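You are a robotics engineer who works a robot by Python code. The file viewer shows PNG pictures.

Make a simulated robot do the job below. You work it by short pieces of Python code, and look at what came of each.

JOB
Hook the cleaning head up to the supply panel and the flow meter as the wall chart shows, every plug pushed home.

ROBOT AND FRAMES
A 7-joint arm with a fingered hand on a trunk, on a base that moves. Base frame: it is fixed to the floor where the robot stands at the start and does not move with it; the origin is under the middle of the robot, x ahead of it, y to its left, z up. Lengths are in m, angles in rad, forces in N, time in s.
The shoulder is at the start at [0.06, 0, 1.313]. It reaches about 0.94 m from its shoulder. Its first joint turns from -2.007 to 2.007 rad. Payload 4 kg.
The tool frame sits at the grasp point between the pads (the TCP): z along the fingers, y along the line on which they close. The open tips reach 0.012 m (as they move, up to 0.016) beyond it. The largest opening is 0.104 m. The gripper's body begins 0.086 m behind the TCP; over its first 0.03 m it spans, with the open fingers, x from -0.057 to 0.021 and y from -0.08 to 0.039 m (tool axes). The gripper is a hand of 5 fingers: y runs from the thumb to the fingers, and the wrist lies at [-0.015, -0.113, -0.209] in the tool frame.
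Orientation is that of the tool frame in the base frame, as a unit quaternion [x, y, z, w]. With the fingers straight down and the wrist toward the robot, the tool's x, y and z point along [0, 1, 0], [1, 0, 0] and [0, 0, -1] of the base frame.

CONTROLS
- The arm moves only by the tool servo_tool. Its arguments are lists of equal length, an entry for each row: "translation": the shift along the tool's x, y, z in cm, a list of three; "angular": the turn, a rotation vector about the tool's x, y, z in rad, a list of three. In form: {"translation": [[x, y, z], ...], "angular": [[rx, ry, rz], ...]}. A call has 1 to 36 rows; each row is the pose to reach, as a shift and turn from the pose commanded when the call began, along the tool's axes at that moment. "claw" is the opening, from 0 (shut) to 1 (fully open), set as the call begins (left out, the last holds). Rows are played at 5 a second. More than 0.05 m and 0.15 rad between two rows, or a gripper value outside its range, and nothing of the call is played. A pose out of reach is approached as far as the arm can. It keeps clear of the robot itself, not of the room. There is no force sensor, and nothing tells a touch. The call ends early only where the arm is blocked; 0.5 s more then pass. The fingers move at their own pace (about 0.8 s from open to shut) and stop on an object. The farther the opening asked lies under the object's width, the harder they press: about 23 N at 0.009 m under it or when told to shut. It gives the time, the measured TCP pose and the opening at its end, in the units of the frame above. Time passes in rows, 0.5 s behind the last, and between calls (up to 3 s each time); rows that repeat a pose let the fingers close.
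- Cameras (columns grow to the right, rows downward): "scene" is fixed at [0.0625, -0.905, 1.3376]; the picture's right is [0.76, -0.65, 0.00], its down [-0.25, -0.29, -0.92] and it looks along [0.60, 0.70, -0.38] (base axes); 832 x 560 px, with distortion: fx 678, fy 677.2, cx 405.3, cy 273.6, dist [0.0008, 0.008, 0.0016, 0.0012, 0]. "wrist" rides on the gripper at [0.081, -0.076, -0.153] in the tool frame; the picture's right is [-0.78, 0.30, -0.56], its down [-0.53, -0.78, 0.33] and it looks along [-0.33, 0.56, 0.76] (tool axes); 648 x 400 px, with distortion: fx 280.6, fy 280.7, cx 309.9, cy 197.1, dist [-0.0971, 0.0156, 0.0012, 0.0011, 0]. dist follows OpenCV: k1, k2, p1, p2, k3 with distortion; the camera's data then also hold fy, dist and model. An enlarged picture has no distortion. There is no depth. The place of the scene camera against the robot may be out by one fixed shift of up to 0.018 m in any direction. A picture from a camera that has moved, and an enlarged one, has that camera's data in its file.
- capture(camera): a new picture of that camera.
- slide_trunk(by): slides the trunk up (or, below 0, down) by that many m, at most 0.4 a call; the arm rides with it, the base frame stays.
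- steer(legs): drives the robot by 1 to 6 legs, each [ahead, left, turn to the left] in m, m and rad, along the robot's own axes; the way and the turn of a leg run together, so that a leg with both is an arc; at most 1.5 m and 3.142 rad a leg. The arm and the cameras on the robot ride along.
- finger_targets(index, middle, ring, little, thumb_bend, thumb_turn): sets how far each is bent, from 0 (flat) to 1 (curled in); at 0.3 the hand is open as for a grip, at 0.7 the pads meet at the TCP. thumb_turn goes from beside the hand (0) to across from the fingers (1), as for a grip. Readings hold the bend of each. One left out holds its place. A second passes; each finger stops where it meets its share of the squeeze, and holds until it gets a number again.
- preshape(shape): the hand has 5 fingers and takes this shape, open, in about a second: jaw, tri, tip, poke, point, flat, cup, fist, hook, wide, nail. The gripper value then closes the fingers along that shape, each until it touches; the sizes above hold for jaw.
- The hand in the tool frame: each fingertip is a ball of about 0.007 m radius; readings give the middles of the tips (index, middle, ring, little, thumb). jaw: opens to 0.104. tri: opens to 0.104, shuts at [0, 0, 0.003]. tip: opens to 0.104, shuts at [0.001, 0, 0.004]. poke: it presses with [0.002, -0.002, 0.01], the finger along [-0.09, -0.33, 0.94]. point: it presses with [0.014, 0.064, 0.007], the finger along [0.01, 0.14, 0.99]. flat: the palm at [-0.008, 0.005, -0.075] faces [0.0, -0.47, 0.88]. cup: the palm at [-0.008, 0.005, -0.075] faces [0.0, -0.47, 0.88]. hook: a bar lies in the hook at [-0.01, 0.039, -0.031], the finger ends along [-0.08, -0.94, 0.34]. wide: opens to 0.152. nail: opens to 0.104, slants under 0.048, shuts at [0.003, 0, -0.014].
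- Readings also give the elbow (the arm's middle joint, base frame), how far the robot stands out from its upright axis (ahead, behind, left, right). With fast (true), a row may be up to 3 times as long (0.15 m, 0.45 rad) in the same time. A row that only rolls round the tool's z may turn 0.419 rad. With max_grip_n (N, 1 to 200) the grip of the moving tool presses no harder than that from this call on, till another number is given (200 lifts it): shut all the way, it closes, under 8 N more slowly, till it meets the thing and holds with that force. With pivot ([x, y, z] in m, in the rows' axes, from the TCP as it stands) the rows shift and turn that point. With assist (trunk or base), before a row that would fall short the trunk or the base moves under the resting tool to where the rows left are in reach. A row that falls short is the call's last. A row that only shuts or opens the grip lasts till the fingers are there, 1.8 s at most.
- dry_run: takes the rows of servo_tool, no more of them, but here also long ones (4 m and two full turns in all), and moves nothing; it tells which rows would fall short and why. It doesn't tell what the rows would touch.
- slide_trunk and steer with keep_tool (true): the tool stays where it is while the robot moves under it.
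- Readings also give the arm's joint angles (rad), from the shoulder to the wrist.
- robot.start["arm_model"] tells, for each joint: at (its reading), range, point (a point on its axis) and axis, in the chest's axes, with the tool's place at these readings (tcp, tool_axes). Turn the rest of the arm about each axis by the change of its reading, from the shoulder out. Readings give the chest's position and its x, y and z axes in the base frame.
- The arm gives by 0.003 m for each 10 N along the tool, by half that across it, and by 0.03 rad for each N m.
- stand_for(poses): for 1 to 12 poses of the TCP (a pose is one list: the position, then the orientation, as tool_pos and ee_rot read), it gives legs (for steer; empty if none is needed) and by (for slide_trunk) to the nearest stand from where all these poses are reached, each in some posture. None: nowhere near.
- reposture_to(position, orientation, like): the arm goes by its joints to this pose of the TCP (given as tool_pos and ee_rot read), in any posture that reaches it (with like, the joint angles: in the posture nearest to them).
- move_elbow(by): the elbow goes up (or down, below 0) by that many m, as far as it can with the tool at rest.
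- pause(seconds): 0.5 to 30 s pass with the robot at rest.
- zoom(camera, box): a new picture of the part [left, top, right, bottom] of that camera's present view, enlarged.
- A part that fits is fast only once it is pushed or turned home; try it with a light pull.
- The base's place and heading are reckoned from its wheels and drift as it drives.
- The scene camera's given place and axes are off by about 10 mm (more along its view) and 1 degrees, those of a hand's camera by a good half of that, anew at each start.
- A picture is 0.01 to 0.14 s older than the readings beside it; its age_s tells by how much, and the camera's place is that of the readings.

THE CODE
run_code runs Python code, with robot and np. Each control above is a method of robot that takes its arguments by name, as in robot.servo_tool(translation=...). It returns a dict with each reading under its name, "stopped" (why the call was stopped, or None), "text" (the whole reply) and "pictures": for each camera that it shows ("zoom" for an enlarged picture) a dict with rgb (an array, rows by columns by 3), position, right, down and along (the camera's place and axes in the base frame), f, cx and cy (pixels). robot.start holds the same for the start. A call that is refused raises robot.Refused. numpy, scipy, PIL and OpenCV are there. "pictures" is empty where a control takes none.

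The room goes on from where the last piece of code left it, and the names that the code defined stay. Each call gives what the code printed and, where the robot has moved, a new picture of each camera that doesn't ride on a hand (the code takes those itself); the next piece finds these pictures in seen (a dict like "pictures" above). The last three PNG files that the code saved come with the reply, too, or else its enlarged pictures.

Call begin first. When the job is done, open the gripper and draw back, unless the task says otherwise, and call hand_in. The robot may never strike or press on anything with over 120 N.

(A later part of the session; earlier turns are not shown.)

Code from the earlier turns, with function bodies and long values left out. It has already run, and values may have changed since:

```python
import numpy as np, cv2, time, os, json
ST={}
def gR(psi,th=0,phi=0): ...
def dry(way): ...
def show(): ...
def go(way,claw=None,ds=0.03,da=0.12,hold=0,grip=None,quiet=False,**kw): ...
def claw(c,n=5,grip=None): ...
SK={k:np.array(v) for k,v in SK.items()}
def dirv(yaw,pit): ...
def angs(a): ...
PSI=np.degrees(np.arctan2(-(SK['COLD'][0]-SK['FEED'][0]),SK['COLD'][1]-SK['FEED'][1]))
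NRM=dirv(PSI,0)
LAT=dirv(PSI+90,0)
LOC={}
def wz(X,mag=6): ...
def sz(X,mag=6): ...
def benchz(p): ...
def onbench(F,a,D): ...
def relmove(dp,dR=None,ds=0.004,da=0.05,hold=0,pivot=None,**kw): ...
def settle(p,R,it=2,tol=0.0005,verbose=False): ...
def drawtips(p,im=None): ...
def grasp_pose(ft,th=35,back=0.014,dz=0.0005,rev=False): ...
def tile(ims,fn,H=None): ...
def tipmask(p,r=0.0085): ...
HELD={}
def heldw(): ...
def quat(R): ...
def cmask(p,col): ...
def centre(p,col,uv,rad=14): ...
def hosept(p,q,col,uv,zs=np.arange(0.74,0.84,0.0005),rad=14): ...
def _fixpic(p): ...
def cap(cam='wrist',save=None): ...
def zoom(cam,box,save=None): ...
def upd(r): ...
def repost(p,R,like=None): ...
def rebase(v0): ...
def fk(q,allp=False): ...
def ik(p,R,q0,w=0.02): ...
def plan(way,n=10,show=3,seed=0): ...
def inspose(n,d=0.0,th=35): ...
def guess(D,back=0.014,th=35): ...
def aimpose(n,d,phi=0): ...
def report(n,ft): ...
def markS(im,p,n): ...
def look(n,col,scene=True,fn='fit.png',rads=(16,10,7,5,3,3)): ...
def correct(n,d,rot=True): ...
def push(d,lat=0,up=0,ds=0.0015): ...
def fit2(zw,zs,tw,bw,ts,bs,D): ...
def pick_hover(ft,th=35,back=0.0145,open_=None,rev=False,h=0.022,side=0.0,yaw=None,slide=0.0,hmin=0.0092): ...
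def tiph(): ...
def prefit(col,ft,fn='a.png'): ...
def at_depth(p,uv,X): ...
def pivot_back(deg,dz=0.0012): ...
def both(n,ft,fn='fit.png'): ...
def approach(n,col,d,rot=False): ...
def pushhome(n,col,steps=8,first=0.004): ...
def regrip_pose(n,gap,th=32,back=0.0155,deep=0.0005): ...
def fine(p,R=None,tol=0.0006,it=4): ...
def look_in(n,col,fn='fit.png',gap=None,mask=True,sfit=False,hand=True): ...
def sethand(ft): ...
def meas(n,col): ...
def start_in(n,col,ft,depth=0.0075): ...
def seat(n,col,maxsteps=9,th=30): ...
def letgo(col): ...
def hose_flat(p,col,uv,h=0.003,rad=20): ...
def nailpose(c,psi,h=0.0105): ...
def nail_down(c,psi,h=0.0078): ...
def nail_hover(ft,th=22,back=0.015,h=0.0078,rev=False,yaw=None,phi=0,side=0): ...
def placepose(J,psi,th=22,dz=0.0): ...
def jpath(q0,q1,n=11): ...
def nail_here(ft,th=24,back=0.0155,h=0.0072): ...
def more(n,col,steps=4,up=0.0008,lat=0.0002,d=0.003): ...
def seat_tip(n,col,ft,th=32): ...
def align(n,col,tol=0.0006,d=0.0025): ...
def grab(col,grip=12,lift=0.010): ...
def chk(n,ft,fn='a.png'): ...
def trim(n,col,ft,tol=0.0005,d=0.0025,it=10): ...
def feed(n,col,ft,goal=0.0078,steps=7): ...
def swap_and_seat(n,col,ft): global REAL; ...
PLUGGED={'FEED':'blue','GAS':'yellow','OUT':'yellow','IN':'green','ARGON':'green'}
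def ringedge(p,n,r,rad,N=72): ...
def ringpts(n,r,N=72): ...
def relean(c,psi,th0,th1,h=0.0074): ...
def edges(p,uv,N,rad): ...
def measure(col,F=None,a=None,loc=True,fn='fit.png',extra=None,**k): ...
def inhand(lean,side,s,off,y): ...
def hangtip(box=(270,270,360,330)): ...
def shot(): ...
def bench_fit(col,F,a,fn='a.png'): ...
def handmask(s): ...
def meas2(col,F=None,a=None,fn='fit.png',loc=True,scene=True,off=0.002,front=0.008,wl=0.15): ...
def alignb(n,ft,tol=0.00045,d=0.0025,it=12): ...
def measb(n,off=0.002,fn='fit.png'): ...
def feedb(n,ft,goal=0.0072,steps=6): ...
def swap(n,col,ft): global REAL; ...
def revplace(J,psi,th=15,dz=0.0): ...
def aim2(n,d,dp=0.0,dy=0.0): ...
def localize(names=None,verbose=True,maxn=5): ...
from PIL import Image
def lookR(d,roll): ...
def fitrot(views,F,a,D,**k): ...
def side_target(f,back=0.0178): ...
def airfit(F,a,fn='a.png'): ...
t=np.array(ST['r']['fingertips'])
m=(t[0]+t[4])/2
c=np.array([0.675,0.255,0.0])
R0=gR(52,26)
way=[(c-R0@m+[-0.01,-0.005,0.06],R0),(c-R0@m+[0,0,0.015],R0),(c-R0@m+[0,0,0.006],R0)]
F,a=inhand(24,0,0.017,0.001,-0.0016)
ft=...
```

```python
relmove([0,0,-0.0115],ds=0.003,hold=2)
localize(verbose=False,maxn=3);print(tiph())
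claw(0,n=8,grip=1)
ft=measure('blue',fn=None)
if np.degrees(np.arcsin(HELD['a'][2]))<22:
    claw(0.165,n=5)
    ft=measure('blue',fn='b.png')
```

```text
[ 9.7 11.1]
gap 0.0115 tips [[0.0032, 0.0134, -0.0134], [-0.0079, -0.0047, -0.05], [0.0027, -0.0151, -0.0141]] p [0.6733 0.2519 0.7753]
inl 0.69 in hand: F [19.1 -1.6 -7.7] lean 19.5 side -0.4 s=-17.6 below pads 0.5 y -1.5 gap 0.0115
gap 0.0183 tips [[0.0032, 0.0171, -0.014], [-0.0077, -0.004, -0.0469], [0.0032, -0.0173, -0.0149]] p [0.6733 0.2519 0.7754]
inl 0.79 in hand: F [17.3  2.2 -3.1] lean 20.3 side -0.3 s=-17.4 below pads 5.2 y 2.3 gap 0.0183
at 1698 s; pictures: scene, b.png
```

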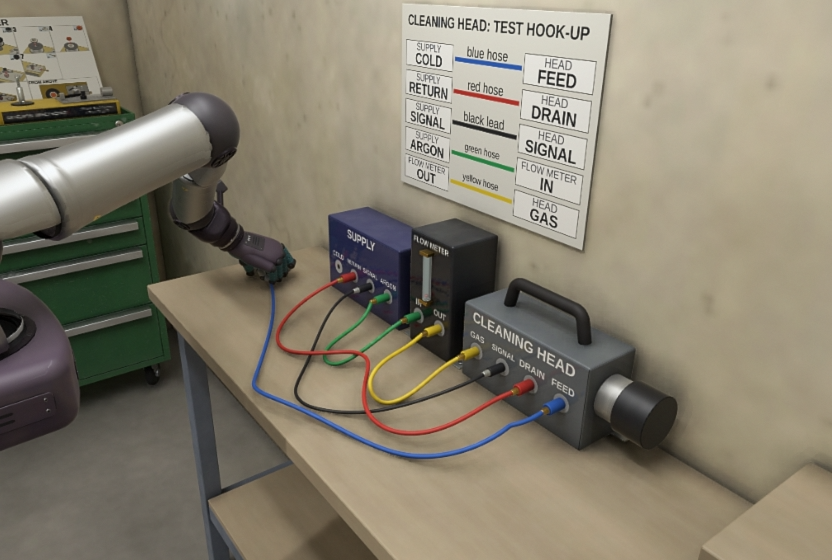

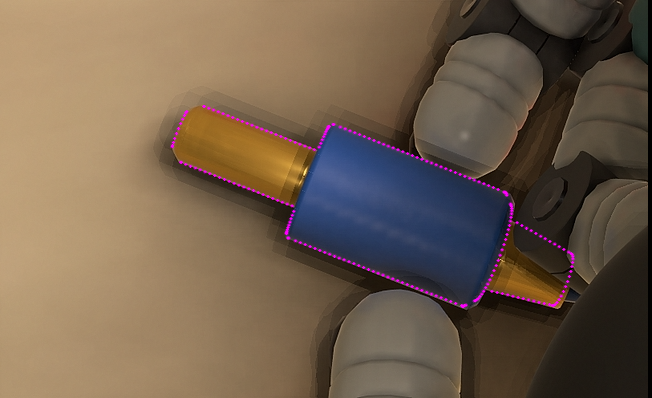

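```python
print(ST['r']['bend'])
upd(robot.finger_targets(middle=1.0,ring=1.0,little=1.0));print(ST['r']['bend'],ST['r']['fingertips'])
localize(verbose=False,maxn=3);print(tiph())
F,a=inhand(25,0,0.0175,0.0025,0.0)
ft=measure('blue',F=F,a=a,fn='b.png',loc=False);print(ft['F'],angs(ft['a']))
```

```text
[0.72, 0.93, 0.95, 0.96, 0.5, 1.0]
[0.72, 0.95, 0.97, 0.98, 0.5, 1.0] [[0.0035, 0.016, -0.014], [-0.0077, -0.0032, -0.0497], [-0.0252, -0.0069, -0.0584], [-0.0377, -0.0078, -0.064], [0.0027, -0.0167, -0.0153]]
[10.7 11.6]
inl 0.87 in hand: F [17.4  1.9 -3.8] lean 25.5 side 3.5 s=-17.7 below pads 2.9 y 0.9 gap 0.018
[0.6836 0.2606 0.787 ] (np.float64(48.565589164067994), np.float64(0.3726389742600235))
at 1700 s; pictures: scene, b.png
```

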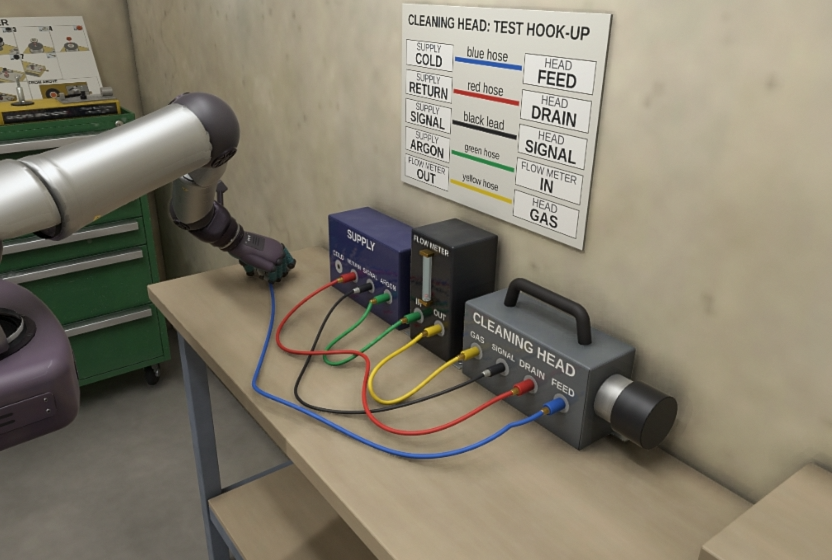

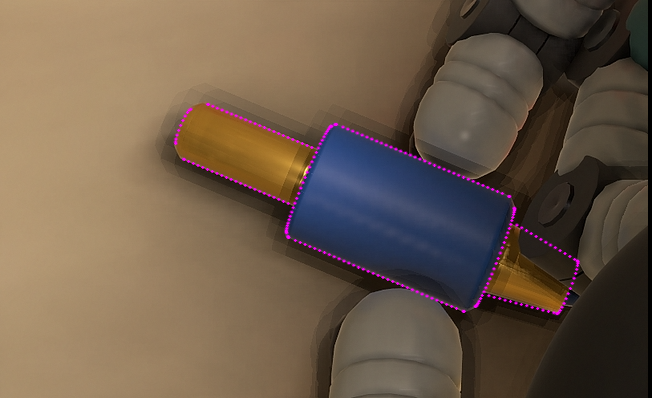

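```python
relmove([0,0,-0.001],ds=0.002,hold=2)
claw(0,n=7,grip=8)
ft=measure('blue',fn=None)
claw(0,n=3,grip=20)
relmove([0,0,0.012],hold=2)
ft=measure('blue',extra=[sz(ft['F'],5)['rgb']],fn='a.png');print(ft['F'],angs(ft['a']),ST['r']['shape'])
```

```text
gap 0.0117 tips [[0.0038, 0.0128, -0.0137], [-0.0094, -0.0035, -0.054], [0.0023, -0.0143, -0.0157]] p [0.6729 0.2517 0.7746]
inl 0.78 in hand: F [18.8 -1.3 -6.8] lean 22.5 side -0.7 s=-17.6 below pads 0.5 y -1.1 gap 0.0117
gap 0.0108 tips [[0.0031, 0.0121, -0.0135], [-0.0099, -0.0033, -0.0577], [0.0031, -0.0141, -0.0152]] p [0.6728 0.2518 0.7745]
inl 0.73 in hand: F [18.3 -1.4 -6.3] lean 23.2 side -1.8 s=-17.4 below pads 0.9 y -0.9 gap 0.0105
[0.6809 0.2623 0.7999] (np.float64(53.82470147251955), np.float64(2.735546308705864)) nail
at 1704 s; pictures: scene, a.png
```

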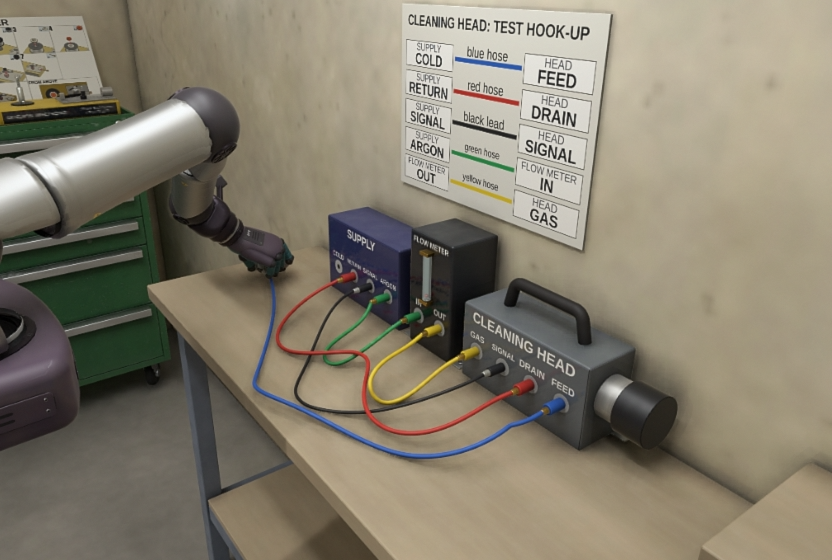

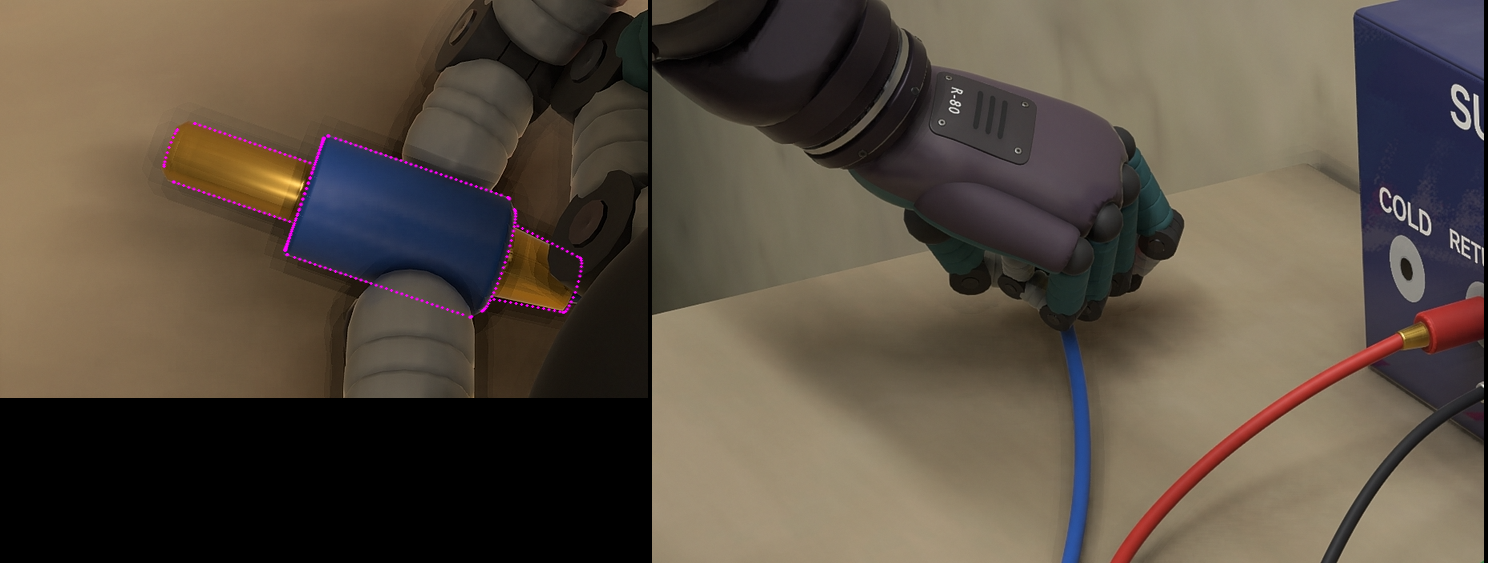

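```python
p,R=aim2('COLD',0.016,dp=1.5)
way=[(np.array([0.668,0.19,0.81]),gR(28,25)),(p-NRM*0.012+LAT*0.02+[0,0,0.001],R),(p,R)]
print(dry(way)['text'][:100])
go(way,ds=0.006,da=0.05,hold=2)
ft=meas('COLD','blue')
chk('COLD',ft);show()
```

```text
every row is in reach
fingertips at the last pose, as now bent (base frame): [[0.68, 0.086, 0.834], 
at [0.6862 0.0965 0.8198] err mm [ 0.7 -0.5  0.2] rot deg [ 0.01 -0.16 -0.19] gap 0.0105
inl 0.66 in hand: F [18.6 -1.9 -6.8] lean 20.7 side -3.5 s=-17.5 below pads 1.1 y -0.8 gap 0.0105
COLD: tip 16.99 mm short, left 0.39 up 1.31 | axis at face left 0.91 up 2.44 | yaw 1.8 pitch 3.8 | body gap 34.84
p [0.6862 0.0965 0.8198] gap 0.0105 q [-0.262, 1.407, 0.867, 0.967, 1.566, -1.623, -0.164] elbow [0.4335, -0.0525, 1.1593]
at 1711 s; pictures: scene, a.png
```

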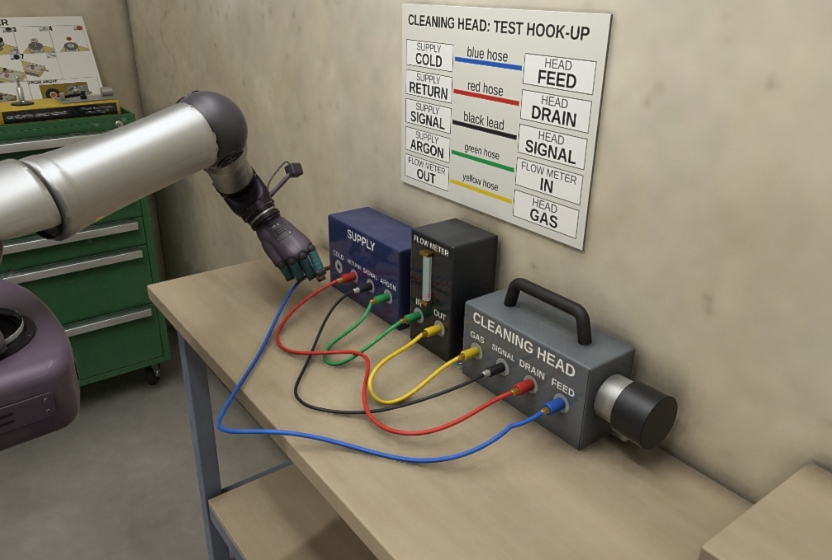

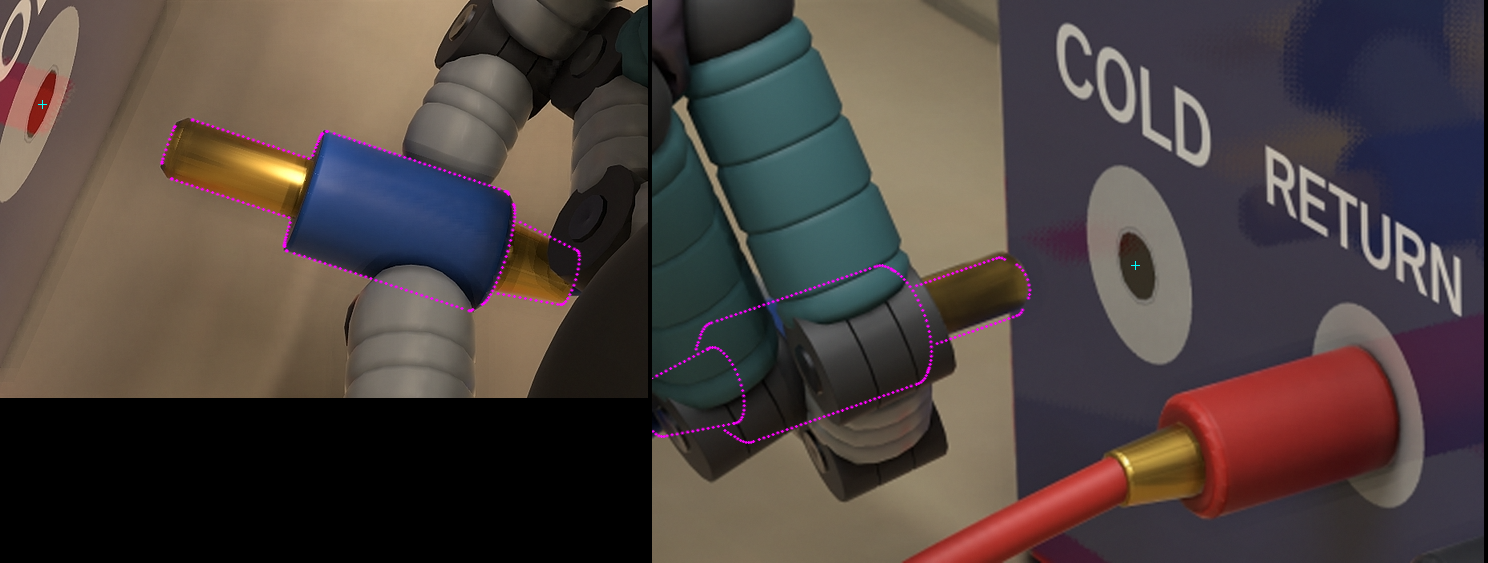

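```python
BIAS=np.array([0,0.00035,0.0007])
p,R=aim2('COLD',0.007,dp=2.8)
relmove(p-LOC['tp']-LAT*BIAS[1]-[0,0,BIAS[2]],R@LOC['tR'].T,hold=2,ds=0.003)
ft=meas('COLD','blue')
e=ft['e']+BIAS
relmove(NRM*(e[0]-0.003)-LAT*e[1]*0.4-np.array([0,0,e[2]*0.4]),hold=2,ds=0.003)
ft=meas('COLD','blue')
ft=trim('COLD','blue',ft);print(LOC['inl'])
```

```text
inl 0.68 in hand: F [18.5 -2.  -6.7] lean 20.6 side -4.3 s=-17.4 below pads 1.3 y -0.7 gap 0.0105
COLD: tip 6.65 mm short, left 0.12 up -1.62 | axis at face left 0.19 up -1.29 | yaw 0.5 pitch 2.8 | body gap 24.52
inl 0.69 in hand: F [18.5 -2.1 -6.9] lean 19.8 side -4.6 s=-17.4 below pads 1.3 y -0.7 gap 0.0105
COLD: tip 3.01 mm short, left 0.00 up -0.32 | axis at face left 0.05 up -0.13 | yaw 0.9 pitch 3.7 | body gap 20.87
inl 0.70 in hand: F [18.5 -2.1 -7. ] lean 19.5 side -4.7 s=-17.4 below pads 1.3 y -0.7 gap 0.0105
COLD: tip 3.10 mm short, left 0.02 up -0.17 | axis at face left 0.08 up 0.05 | yaw 1.0 pitch 3.9 | body gap 20.95
inl 0.70 in hand: F [19.  -1.7 -7.1] lean 19.0 side -2.9 s=-17.7 below pads 1.2 y -0.8 gap 0.0105
COLD: tip 2.69 mm short, left -0.96 up 0.31 | axis at face left -1.00 up 0.52 | yaw -0.8 pitch 4.4 | body gap 20.54
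inl 0.70 in hand: F [19.  -1.7 -7.1] lean 19.0 side -2.9 s=-17.7 below pads 1.2 y -0.8 gap 0.0105
COLD: tip 2.70 mm short, left -1.02 up 0.26 | axis at face left -1.06 up 0.47 | yaw -0.8 pitch 4.4 | body gap 20.55
inl 0.70 in hand: F [19.  -1.7 -7.1] lean 18.9 side -3.2 s=-17.7 below pads 1.3 y -0.7 gap 0.0105
COLD: tip 2.78 mm short, left -0.31 up -1.14 | axis at face left -0.34 up -0.92 | yaw -0.6 pitch 4.6 | body gap 20.63
trimmed [ 2.78  0.04 -0.44]
{'COLD': 72, 'RET': 55, 'SSIG': 57, 'OUT': 30}
at 1716 s; pictures: scene, a.png
```

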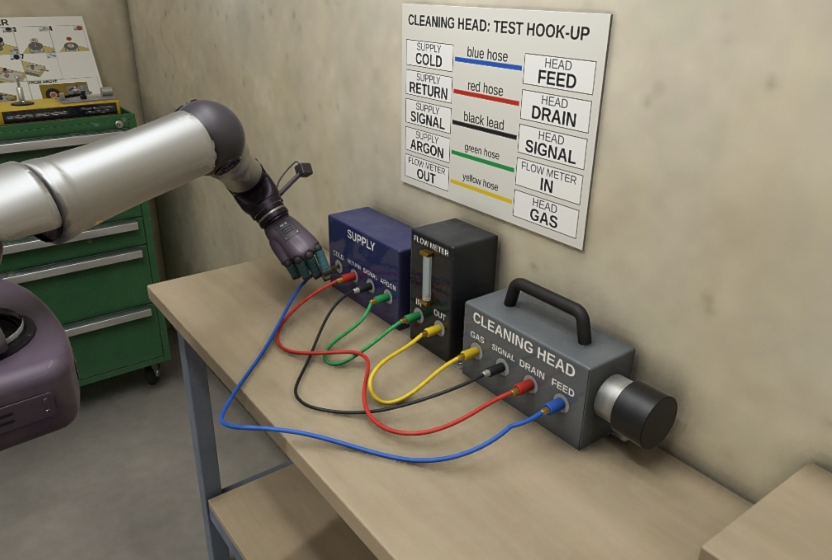

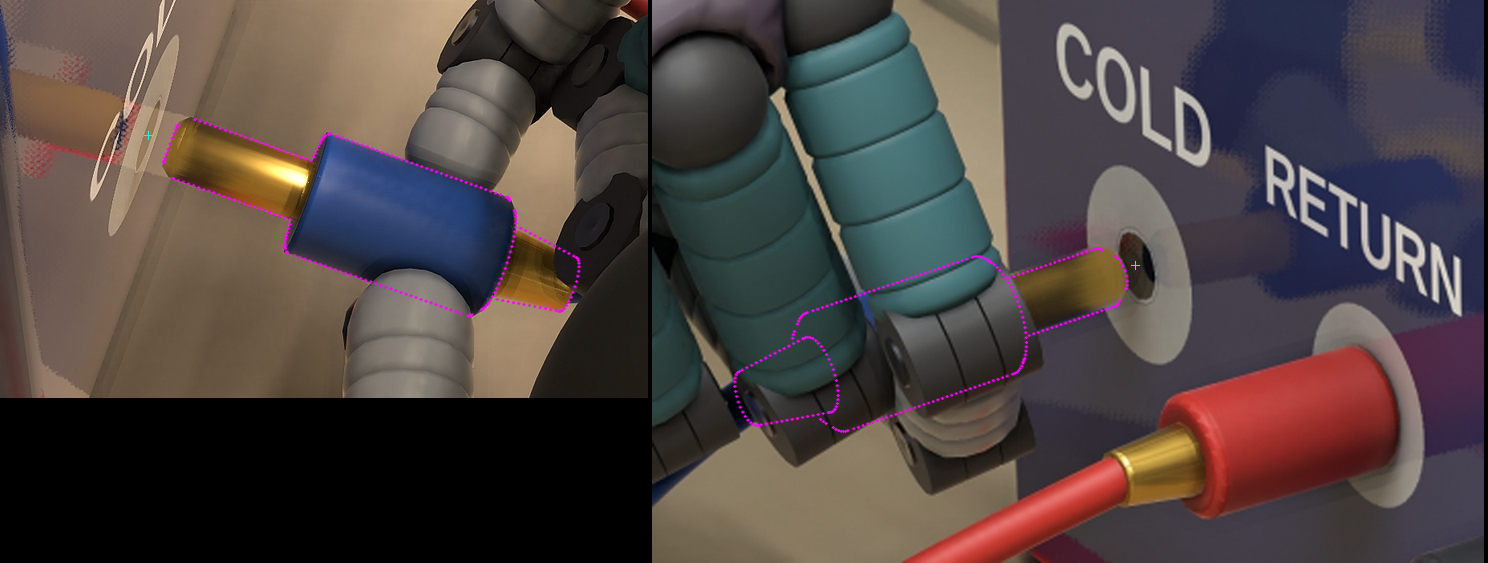

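```python
ft['e']=ft['e']-[0,0,0.0008]
ft=feed('COLD','blue',ft,goal=0.0108,steps=8)
```

```text
inl 0.66 in hand: F [18.7 -1.5 -6.7] lean 18.8 side -3.3 s=-17.6 below pads 1.7 y -0.5 gap 0.0105
COLD: tip -2.55 mm short, left -0.52 up -0.44 | axis at face left -0.51 up -0.66 | yaw -0.4 pitch 4.9 | body gap 15.29
   depth 2.5 lag 0.5
inl 0.60 in hand: F [18.6 -1.7 -6.9] lean 19.4 side -3.4 s=-17.4 below pads 1.4 y -0.6 gap 0.0105
COLD: tip -4.93 mm short, left -0.37 up -0.87 | axis at face left -0.35 up -1.22 | yaw -0.3 pitch 4.1 | body gap 12.93
   depth 4.9 lag 0.6
inl 0.59 in hand: F [17.9 -1.5 -6.9] lean 21.5 side -4.5 s=-16.8 below pads 1.0 y -0.1 gap 0.01
COLD: tip -6.34 mm short, left -0.48 up -1.02 | axis at face left -0.57 up -1.24 | yaw 0.9 pitch 2.0 | body gap 11.55
   depth 6.3 lag 1.7
inl 0.57 in hand: F [18.  -1.4 -6.6] lean 22.0 side -4.7 s=-17.0 below pads 1.1 y -0.0 gap 0.0093
COLD: tip -9.72 mm short, left -0.19 up -0.50 | axis at face left -0.34 up -0.76 | yaw 0.9 pitch 1.6 | body gap 8.17
   depth 9.7 lag 0.8
inl 0.54 in hand: F [17.8 -1.2 -6.5] lean 22.9 side -4.0 s=-16.9 below pads 1.0 y -0.0 gap 0.0093
COLD: tip -11.60 mm short, left -0.75 up -0.79 | axis at face left -0.76 up -0.90 | yaw 0.0 pitch 0.6 | body gap 6.30
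   depth 11.6 lag 1.4
at 1721 s; pictures: scene, a.png
```

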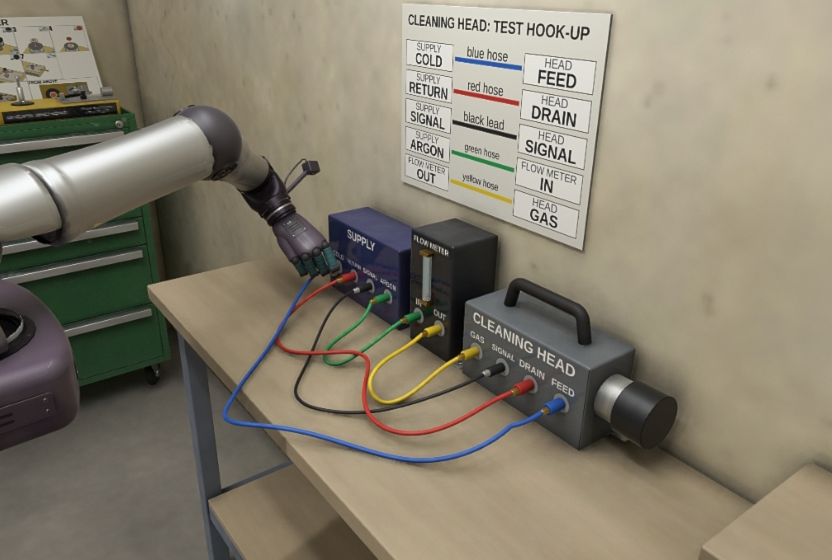

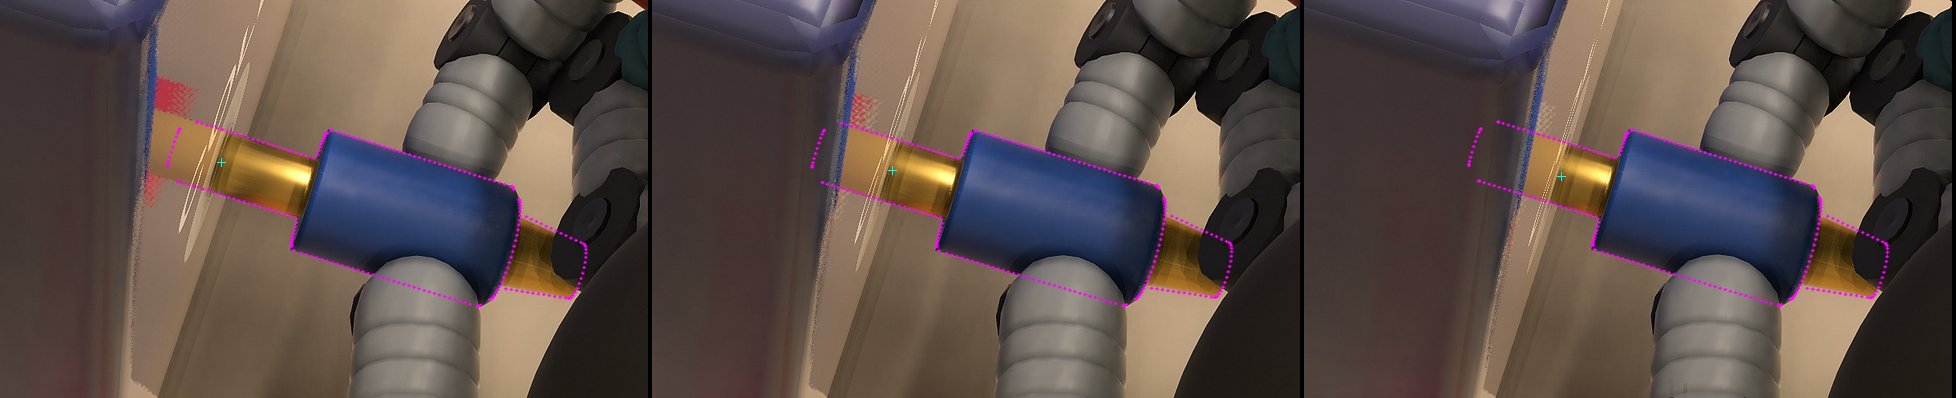

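```python
push(0.0018,lat=0.0002,up=0.0)
ft=meas('COLD','blue');ST['lag']=0.002
ft=swap('COLD','blue',ft)
```

```text
inl 0.52 in hand: F [17.5 -1.1 -6.4] lean 23.3 side -3.9 s=-16.6 below pads 1.1 y 0.0 gap 0.0093
COLD: tip -12.89 mm short, left -0.96 up -1.04 | axis at face left -0.98 up -1.07 | yaw 0.1 pitch 0.1 | body gap 5.01
gap 0.0251 tips [[0.0024, 0.02, -0.0136], [-0.0084, -0.0042, -0.0463], [0.0035, -0.0218, -0.0157]] p [0.7174 0.0958 0.8208]
gap 0.0225 tips [[-0.0005, 0.0192, 0.0041], [-0.009, -0.0027, -0.0473], [-0.0001, -0.0201, 0.0029]] p [0.6734 0.0988 0.8858]
COLD: tip -12.69 mm short, left -0.04 up 0.21 | axis at face left -0.16 up -0.22 | yaw 0.5 pitch 1.9 | body gap 5.20
   inl 0.95 tool depth -62.7 left 0.6 up 50.8 tips [[-0.0005, 0.0192, 0.0041], [-0.0001, -0.0201, 0.0029]]
at 1732 s; pictures: scene, fit.png
```

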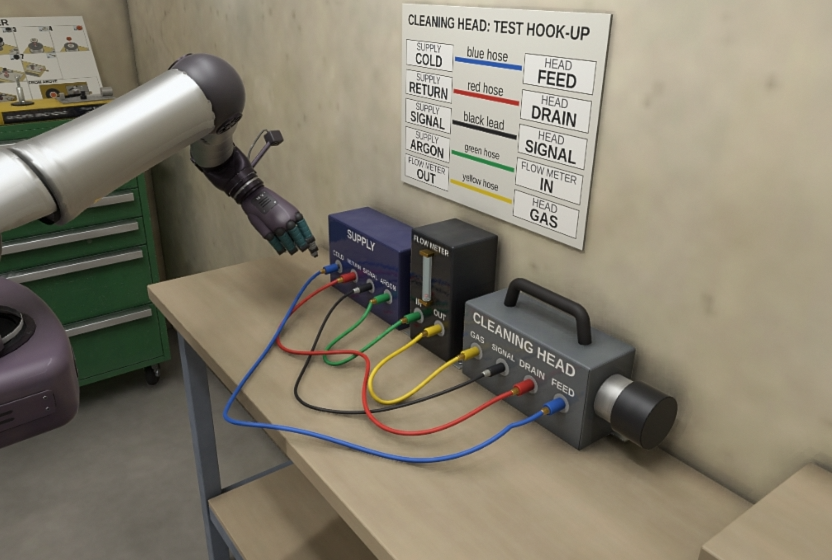

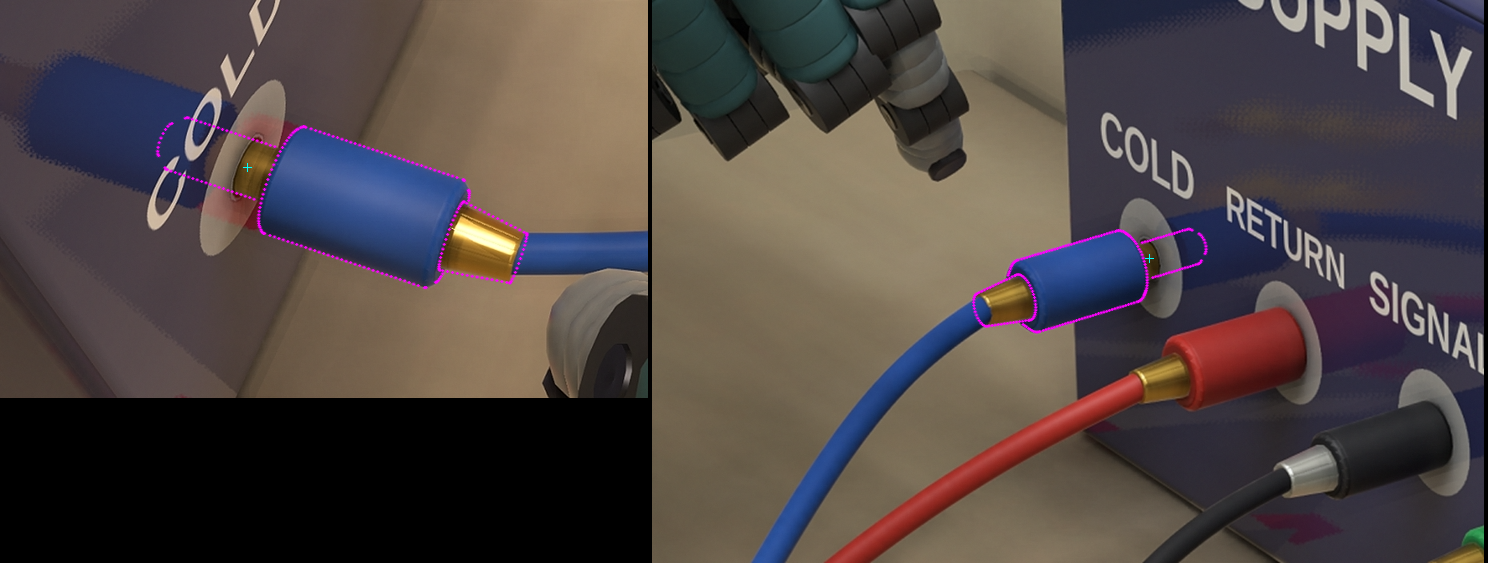

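```python
ft=seat_tip('COLD','blue',ft)
```

```text
gap 0.0225 tips [[-0.0005, 0.0192, 0.0041], [-0.009, -0.0027, -0.0473], [-0.0001, -0.0201, 0.0029]] p [0.697  0.0944 0.8391]
in hand: F [25.6 -0.4 21.6] lean 29.6 side -0.8 s=-30.8 below pads 1.8 y -0.0 gap 0.0225
COLD: tip -12.76 mm short, left 0.07 up 0.48 | axis at face left -0.12 up -0.07 | yaw 0.8 pitch 2.5 | body gap 5.13
   inl 0.96 tool depth -38.3 left -0.7 up 4.4 tips [[-0.0005, 0.0192, 0.0041], [-0.0001, -0.0201, 0.0029]]
fine err [ 0.3 -0.3  0. ]
gap 0.0001 tips [[0.0016, 0.0084, 0.0049], [-0.0083, -0.0027, -0.058], [0.0, -0.0076, 0.0029]] p [0.6955 0.0965 0.836 ]
in hand: F [27.8 -0.7 20.8] lean 29.6 side -0.7 s=-32.3 below pads -0.1 y -0.3 gap 0.0001
COLD: tip -12.76 mm short, left 0.17 up 0.58 | axis at face left 0.02 up 0.04 | yaw 0.7 pitch 2.4 | body gap 5.12
   inl 0.82 tool depth -39.7 left -0.8 up 2.7 tips [[0.0016, 0.0084, 0.0049], [0.0, -0.0076, 0.0029]]
in hand: F [27.8 -0.7 20.8] lean 29.6 side -0.7 s=-32.3 below pads -0.1 y -0.3 gap 0.0001
COLD: tip -12.77 mm short, left 0.17 up 0.58 | axis at face left 0.02 up 0.04 | yaw 0.7 pitch 2.4 | body gap 5.11
   inl 0.82 tool depth -39.7 left -0.7 up 2.7 tips [[0.0016, 0.0084, 0.0049], [0.0, -0.0076, 0.0029]]
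in hand: F [27.4 -0.3 20.8] lean 29.5 side -0.3 s=-31.9 below pads 0.2 y -0.1 gap 0.0001
COLD: tip -13.26 mm short, left 0.11 up 0.52 | axis at face left 0.04 up 0.00 | yaw 0.3 pitch 2.3 | body gap 4.62
   inl 0.82 tool depth -38.9 left -0.3 up 3.1 tips [[0.0016, 0.0084, 0.0049], [0.0, -0.0076, 0.0029]]
in hand: F [26.9 -0.5 20.8] lean 29.8 side -1.0 s=-31.5 below pads 0.3 y 0.1 gap 0.0001
COLD: tip -14.36 mm short, left 0.14 up 0.46 | axis at face left -0.10 up 0.04 | yaw 0.9 pitch 1.7 | body gap 3.53
   inl 0.80 tool depth -37.3 left -0.6 up 3.6 tips [[0.0016, 0.0084, 0.0049], [0.0, -0.0076, 0.0029]]
in hand: F [26.9 -0.1 20.9] lean 30.4 side -0.5 s=-31.6 below pads 0.1 y 0.1 gap 0.0001
COLD: tip -17.98 mm short, left 0.17 up 0.52 | axis at face left 0.06 up 0.12 | yaw 0.3 pitch 1.3 | body gap -0.09
   inl 0.81 tool depth -33.8 left -0.0 up 3.8 tips [[0.0016, 0.0084, 0.0049], [0.0, -0.0076, 0.0029]]
cmd [9.  0.2 0. ] moved [6.  0.7 1.1]
at 1744 s; pictures: scene, a.png
```

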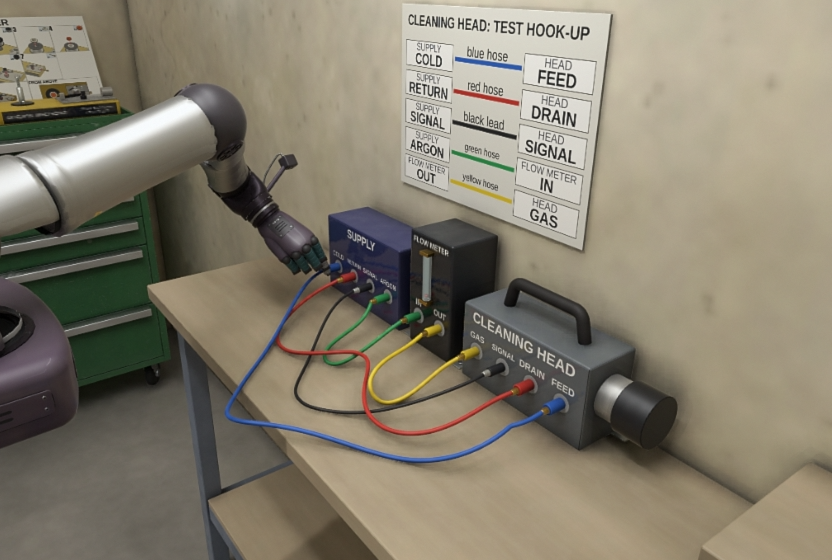

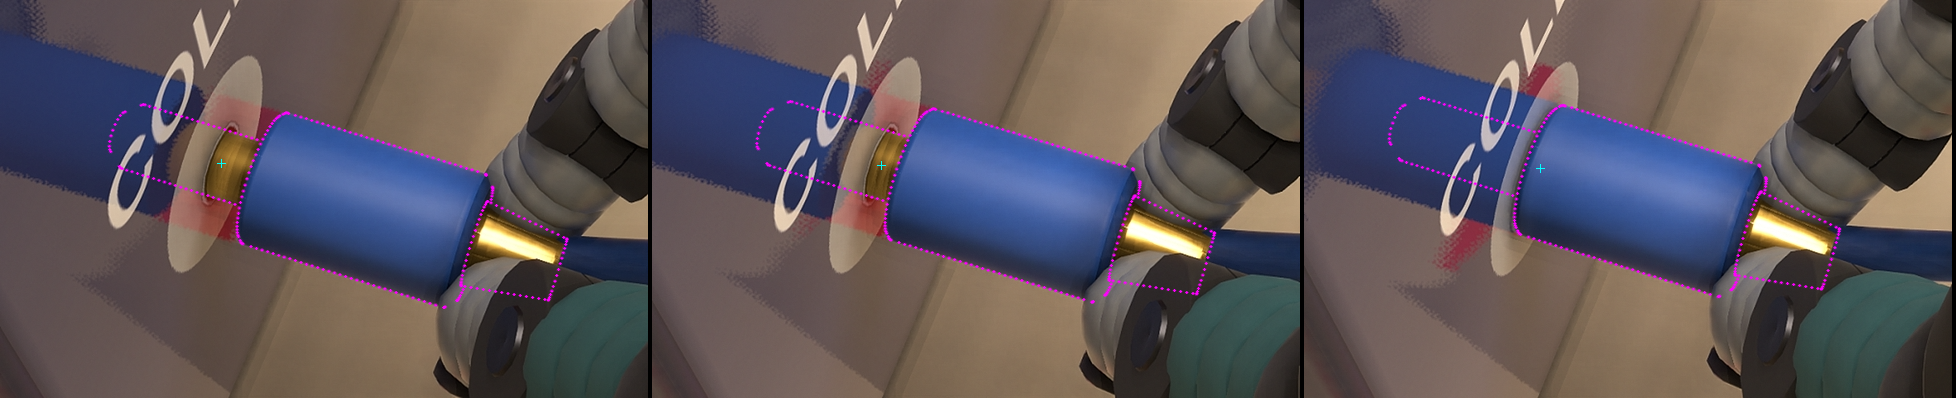

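```python
ft=more('COLD','blue',steps=1,up=0.0005,lat=0.0,d=0.003)
ft=more('COLD','blue',steps=1,up=0.0,lat=0.0,d=0.001)
letgo('blue')
relmove(-NRM*0.02+[0,0,0.015],ds=0.01,hold=2)
ft=look_in('COLD','blue',gap=0,mask=False,hand=False,sfit=True,fn='a.png')
```

```text
in hand: F [26.4  0.1 20.9] lean 30.7 side -0.5 s=-31.2 below pads 0.1 y 0.4 gap 0.0001
COLD: tip -18.54 mm short, left 0.09 up 0.32 | axis at face left -0.01 up 0.08 | yaw 0.3 pitch 0.8 | body gap -0.64
   inl 0.82 tool depth -32.8 left 0.2 up 4.1 tips [[0.0011, 0.0084, 0.0052], [-0.0015, -0.0081, 0.003]]
lag 4.4
in hand: F [26.3  0.3 20.9] lean 30.4 side -0.6 s=-31.1 below pads 0.3 y 0.6 gap 0.0001
COLD: tip -18.58 mm short, left 0.13 up 0.40 | axis at face left -0.01 up 0.08 | yaw 0.4 pitch 1.0 | body gap -0.69
   inl 0.82 tool depth -32.7 left 0.4 up 4.2 tips [[0.0011, 0.0084, 0.0052], [-0.0015, -0.0081, 0.003]]
lag 5.3
gap 0.0261 tips [[-0.0004, 0.0187, 0.0031], [-0.0094, -0.0036, -0.0475], [0.0002, -0.0197, 0.0029]] p [0.705  0.095  0.8383]
COLD: tip -18.45 mm short, left -0.06 up 0.03 | axis at face left -0.06 up 0.03 | yaw -0.0 pitch 0.0 | body gap -0.55
   inl 0.95 tool depth -57.4 left -1.4 up 58.9 tips [[-0.0004, 0.0187, 0.0031], [0.0002, -0.0197, 0.0029]]
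at 1751 s; pictures: scene, a.png
```

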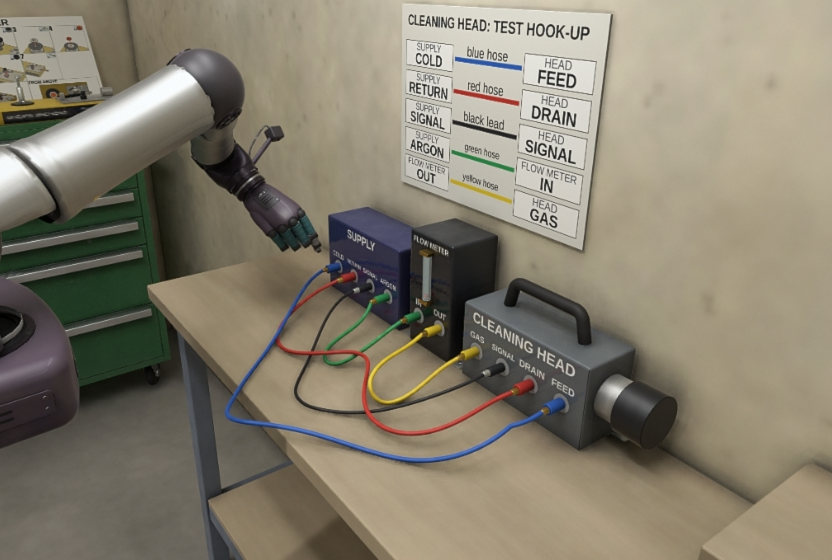

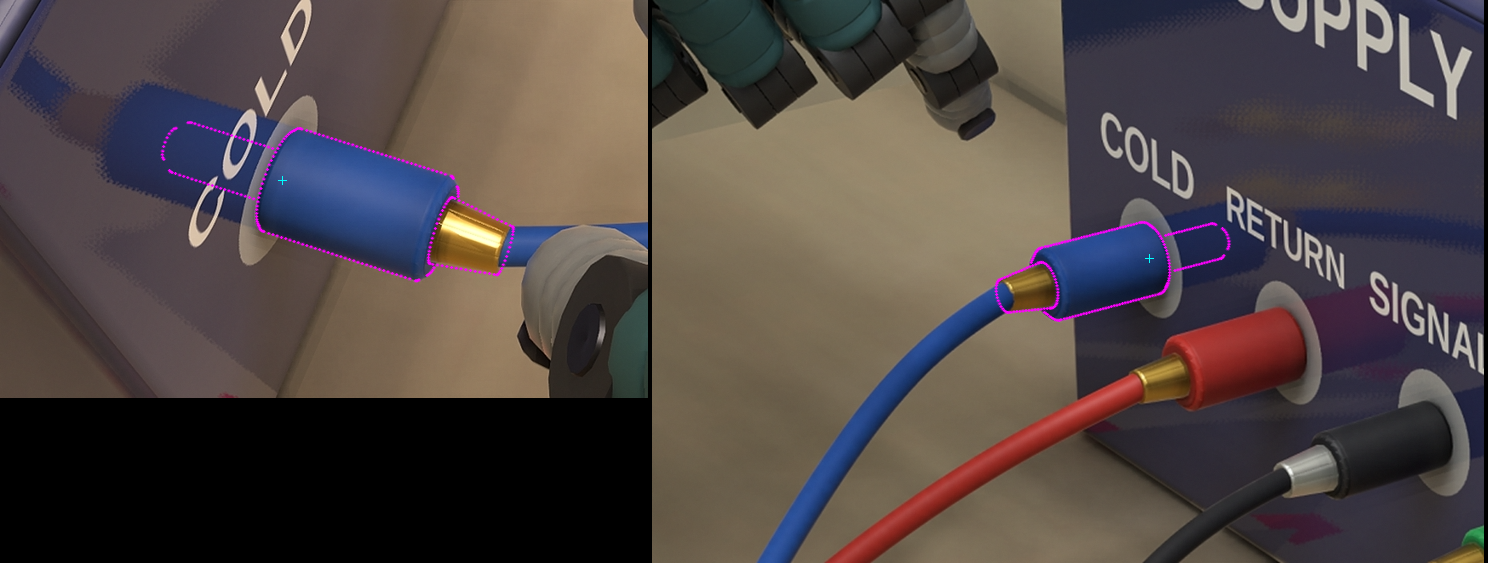

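```python
R=gR(PSI,30);res={};ims=[]
for n in ['RET','SSIG','ARGON','IN','OUT','GAS','HSIG','DRAIN','FEED']:
    p=SK[n]-NRM*0.066+[0,0,0.068]
    go((p,R),ds=0.015,hold=2,quiet=True)
    ft=look_in(n,PLUGGED[n],gap=0,mask=False,hand=False,sfit=False,fn=None)
    res[n]=round(ft['gap']*1e3,2)
    z=wz(SK[n]-NRM*0.012,6)['rgb'].copy();cv2.putText(z,'%s %.2f'%(n,res[n]),(10,30),0,1,(255,255,255),2);ims.append(z)
print(res)
Image.fromarray(np.vstack([np.hstack(ims[i:i+3]) for i in (0,3,6)])).save('a.png')
```

```text
RET: tip -18.26 mm short, left 0.04 up 0.34 | axis at face left 0.17 up -0.16 | yaw -0.4 pitch 1.6 | body gap -0.37
   inl 0.99 tool depth -68.7 left 1.6 up 66.5 tips [[-0.0004, 0.0187, 0.0031], [0.0002, -0.0197, 0.0029]]
SSIG: tip -14.51 mm short, left 0.08 up -0.17 | axis at face left -0.05 up -0.15 | yaw 0.5 pitch -0.1 | body gap -0.51
   inl 0.89 tool depth -67.8 left 1.4 up 65.9 tips [[-0.0004, 0.0187, 0.0031], [0.0002, -0.0197, 0.0029]]
ARGON: tip -15.17 mm short, left 0.02 up 0.16 | axis at face left 0.07 up 0.06 | yaw -0.2 pitch 0.4 | body gap -0.08
   inl 0.97 tool depth -66.3 left 0.5 up 69.5 tips [[-0.0004, 0.0187, 0.0031], [0.0002, -0.0197, 0.0029]]
IN: tip -15.45 mm short, left 0.05 up 0.22 | axis at face left 0.05 up 0.04 | yaw -0.0 pitch 0.7 | body gap -0.35
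   inl 0.94 tool depth -66.5 left -0.8 up 67.9 tips [[-0.0004, 0.0187, 0.0031], [0.0002, -0.0197, 0.0029]]
OUT: tip -15.14 mm short, left -0.11 up 0.14 | axis at face left 0.09 up 0.08 | yaw -0.8 pitch 0.2 | body gap -0.04
   inl 0.90 tool depth -66.4 left -1.1 up 67.7 tips [[-0.0004, 0.0187, 0.0031], [0.0002, -0.0197, 0.0029]]
GAS: tip -15.46 mm short, left 0.01 up 0.19 | axis at face left 0.15 up 0.22 | yaw -0.5 pitch -0.1 | body gap -0.36
   inl 0.95 tool depth -67.6 left 0.8 up 66.8 tips [[-0.0004, 0.0187, 0.0031], [0.0002, -0.0197, 0.0029]]
HSIG: tip -14.61 mm short, left -0.03 up 0.28 | axis at face left 0.17 up -0.11 | yaw -0.8 pitch 1.5 | body gap -0.61
   inl 0.94 tool depth -67.9 left 3.5 up 64.9 tips [[-0.0004, 0.0187, 0.0031], [0.0002, -0.0197, 0.0029]]
DRAIN: tip -18.14 mm short, left 0.07 up -0.03 | axis at face left -0.01 up 0.05 | yaw 0.2 pitch -0.3 | body gap -0.24
   inl 1.00 tool depth -66.6 left -0.9 up 67.4 tips [[-0.0004, 0.0187, 0.0031], [0.0002, -0.0197, 0.0029]]
FEED: tip -18.19 mm short, left 0.05 up 0.09 | axis at face left 0.30 up -0.02 | yaw -0.8 pitch 0.4 | body gap -0.29
   inl 0.98 tool depth -67.2 left -0.1 up 69.3 tips [[-0.0004, 0.0187, 0.0031], [0.0002, -0.0197, 0.0029]]
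{'RET': np.float64(-0.37), 'SSIG': np.float64(-0.51), 'ARGON': np.float64(-0.08), 'IN': np.float64(-0.35), 'OUT': np.float64(-0.04), 'GAS': np.float64(-0.36), 'HSIG': np.float64(-0.61), 'DRAIN': np.float64(-0.24), 'FEED': np.float64(-0.29)}
at 1765 s; pictures: scene, a.png
```

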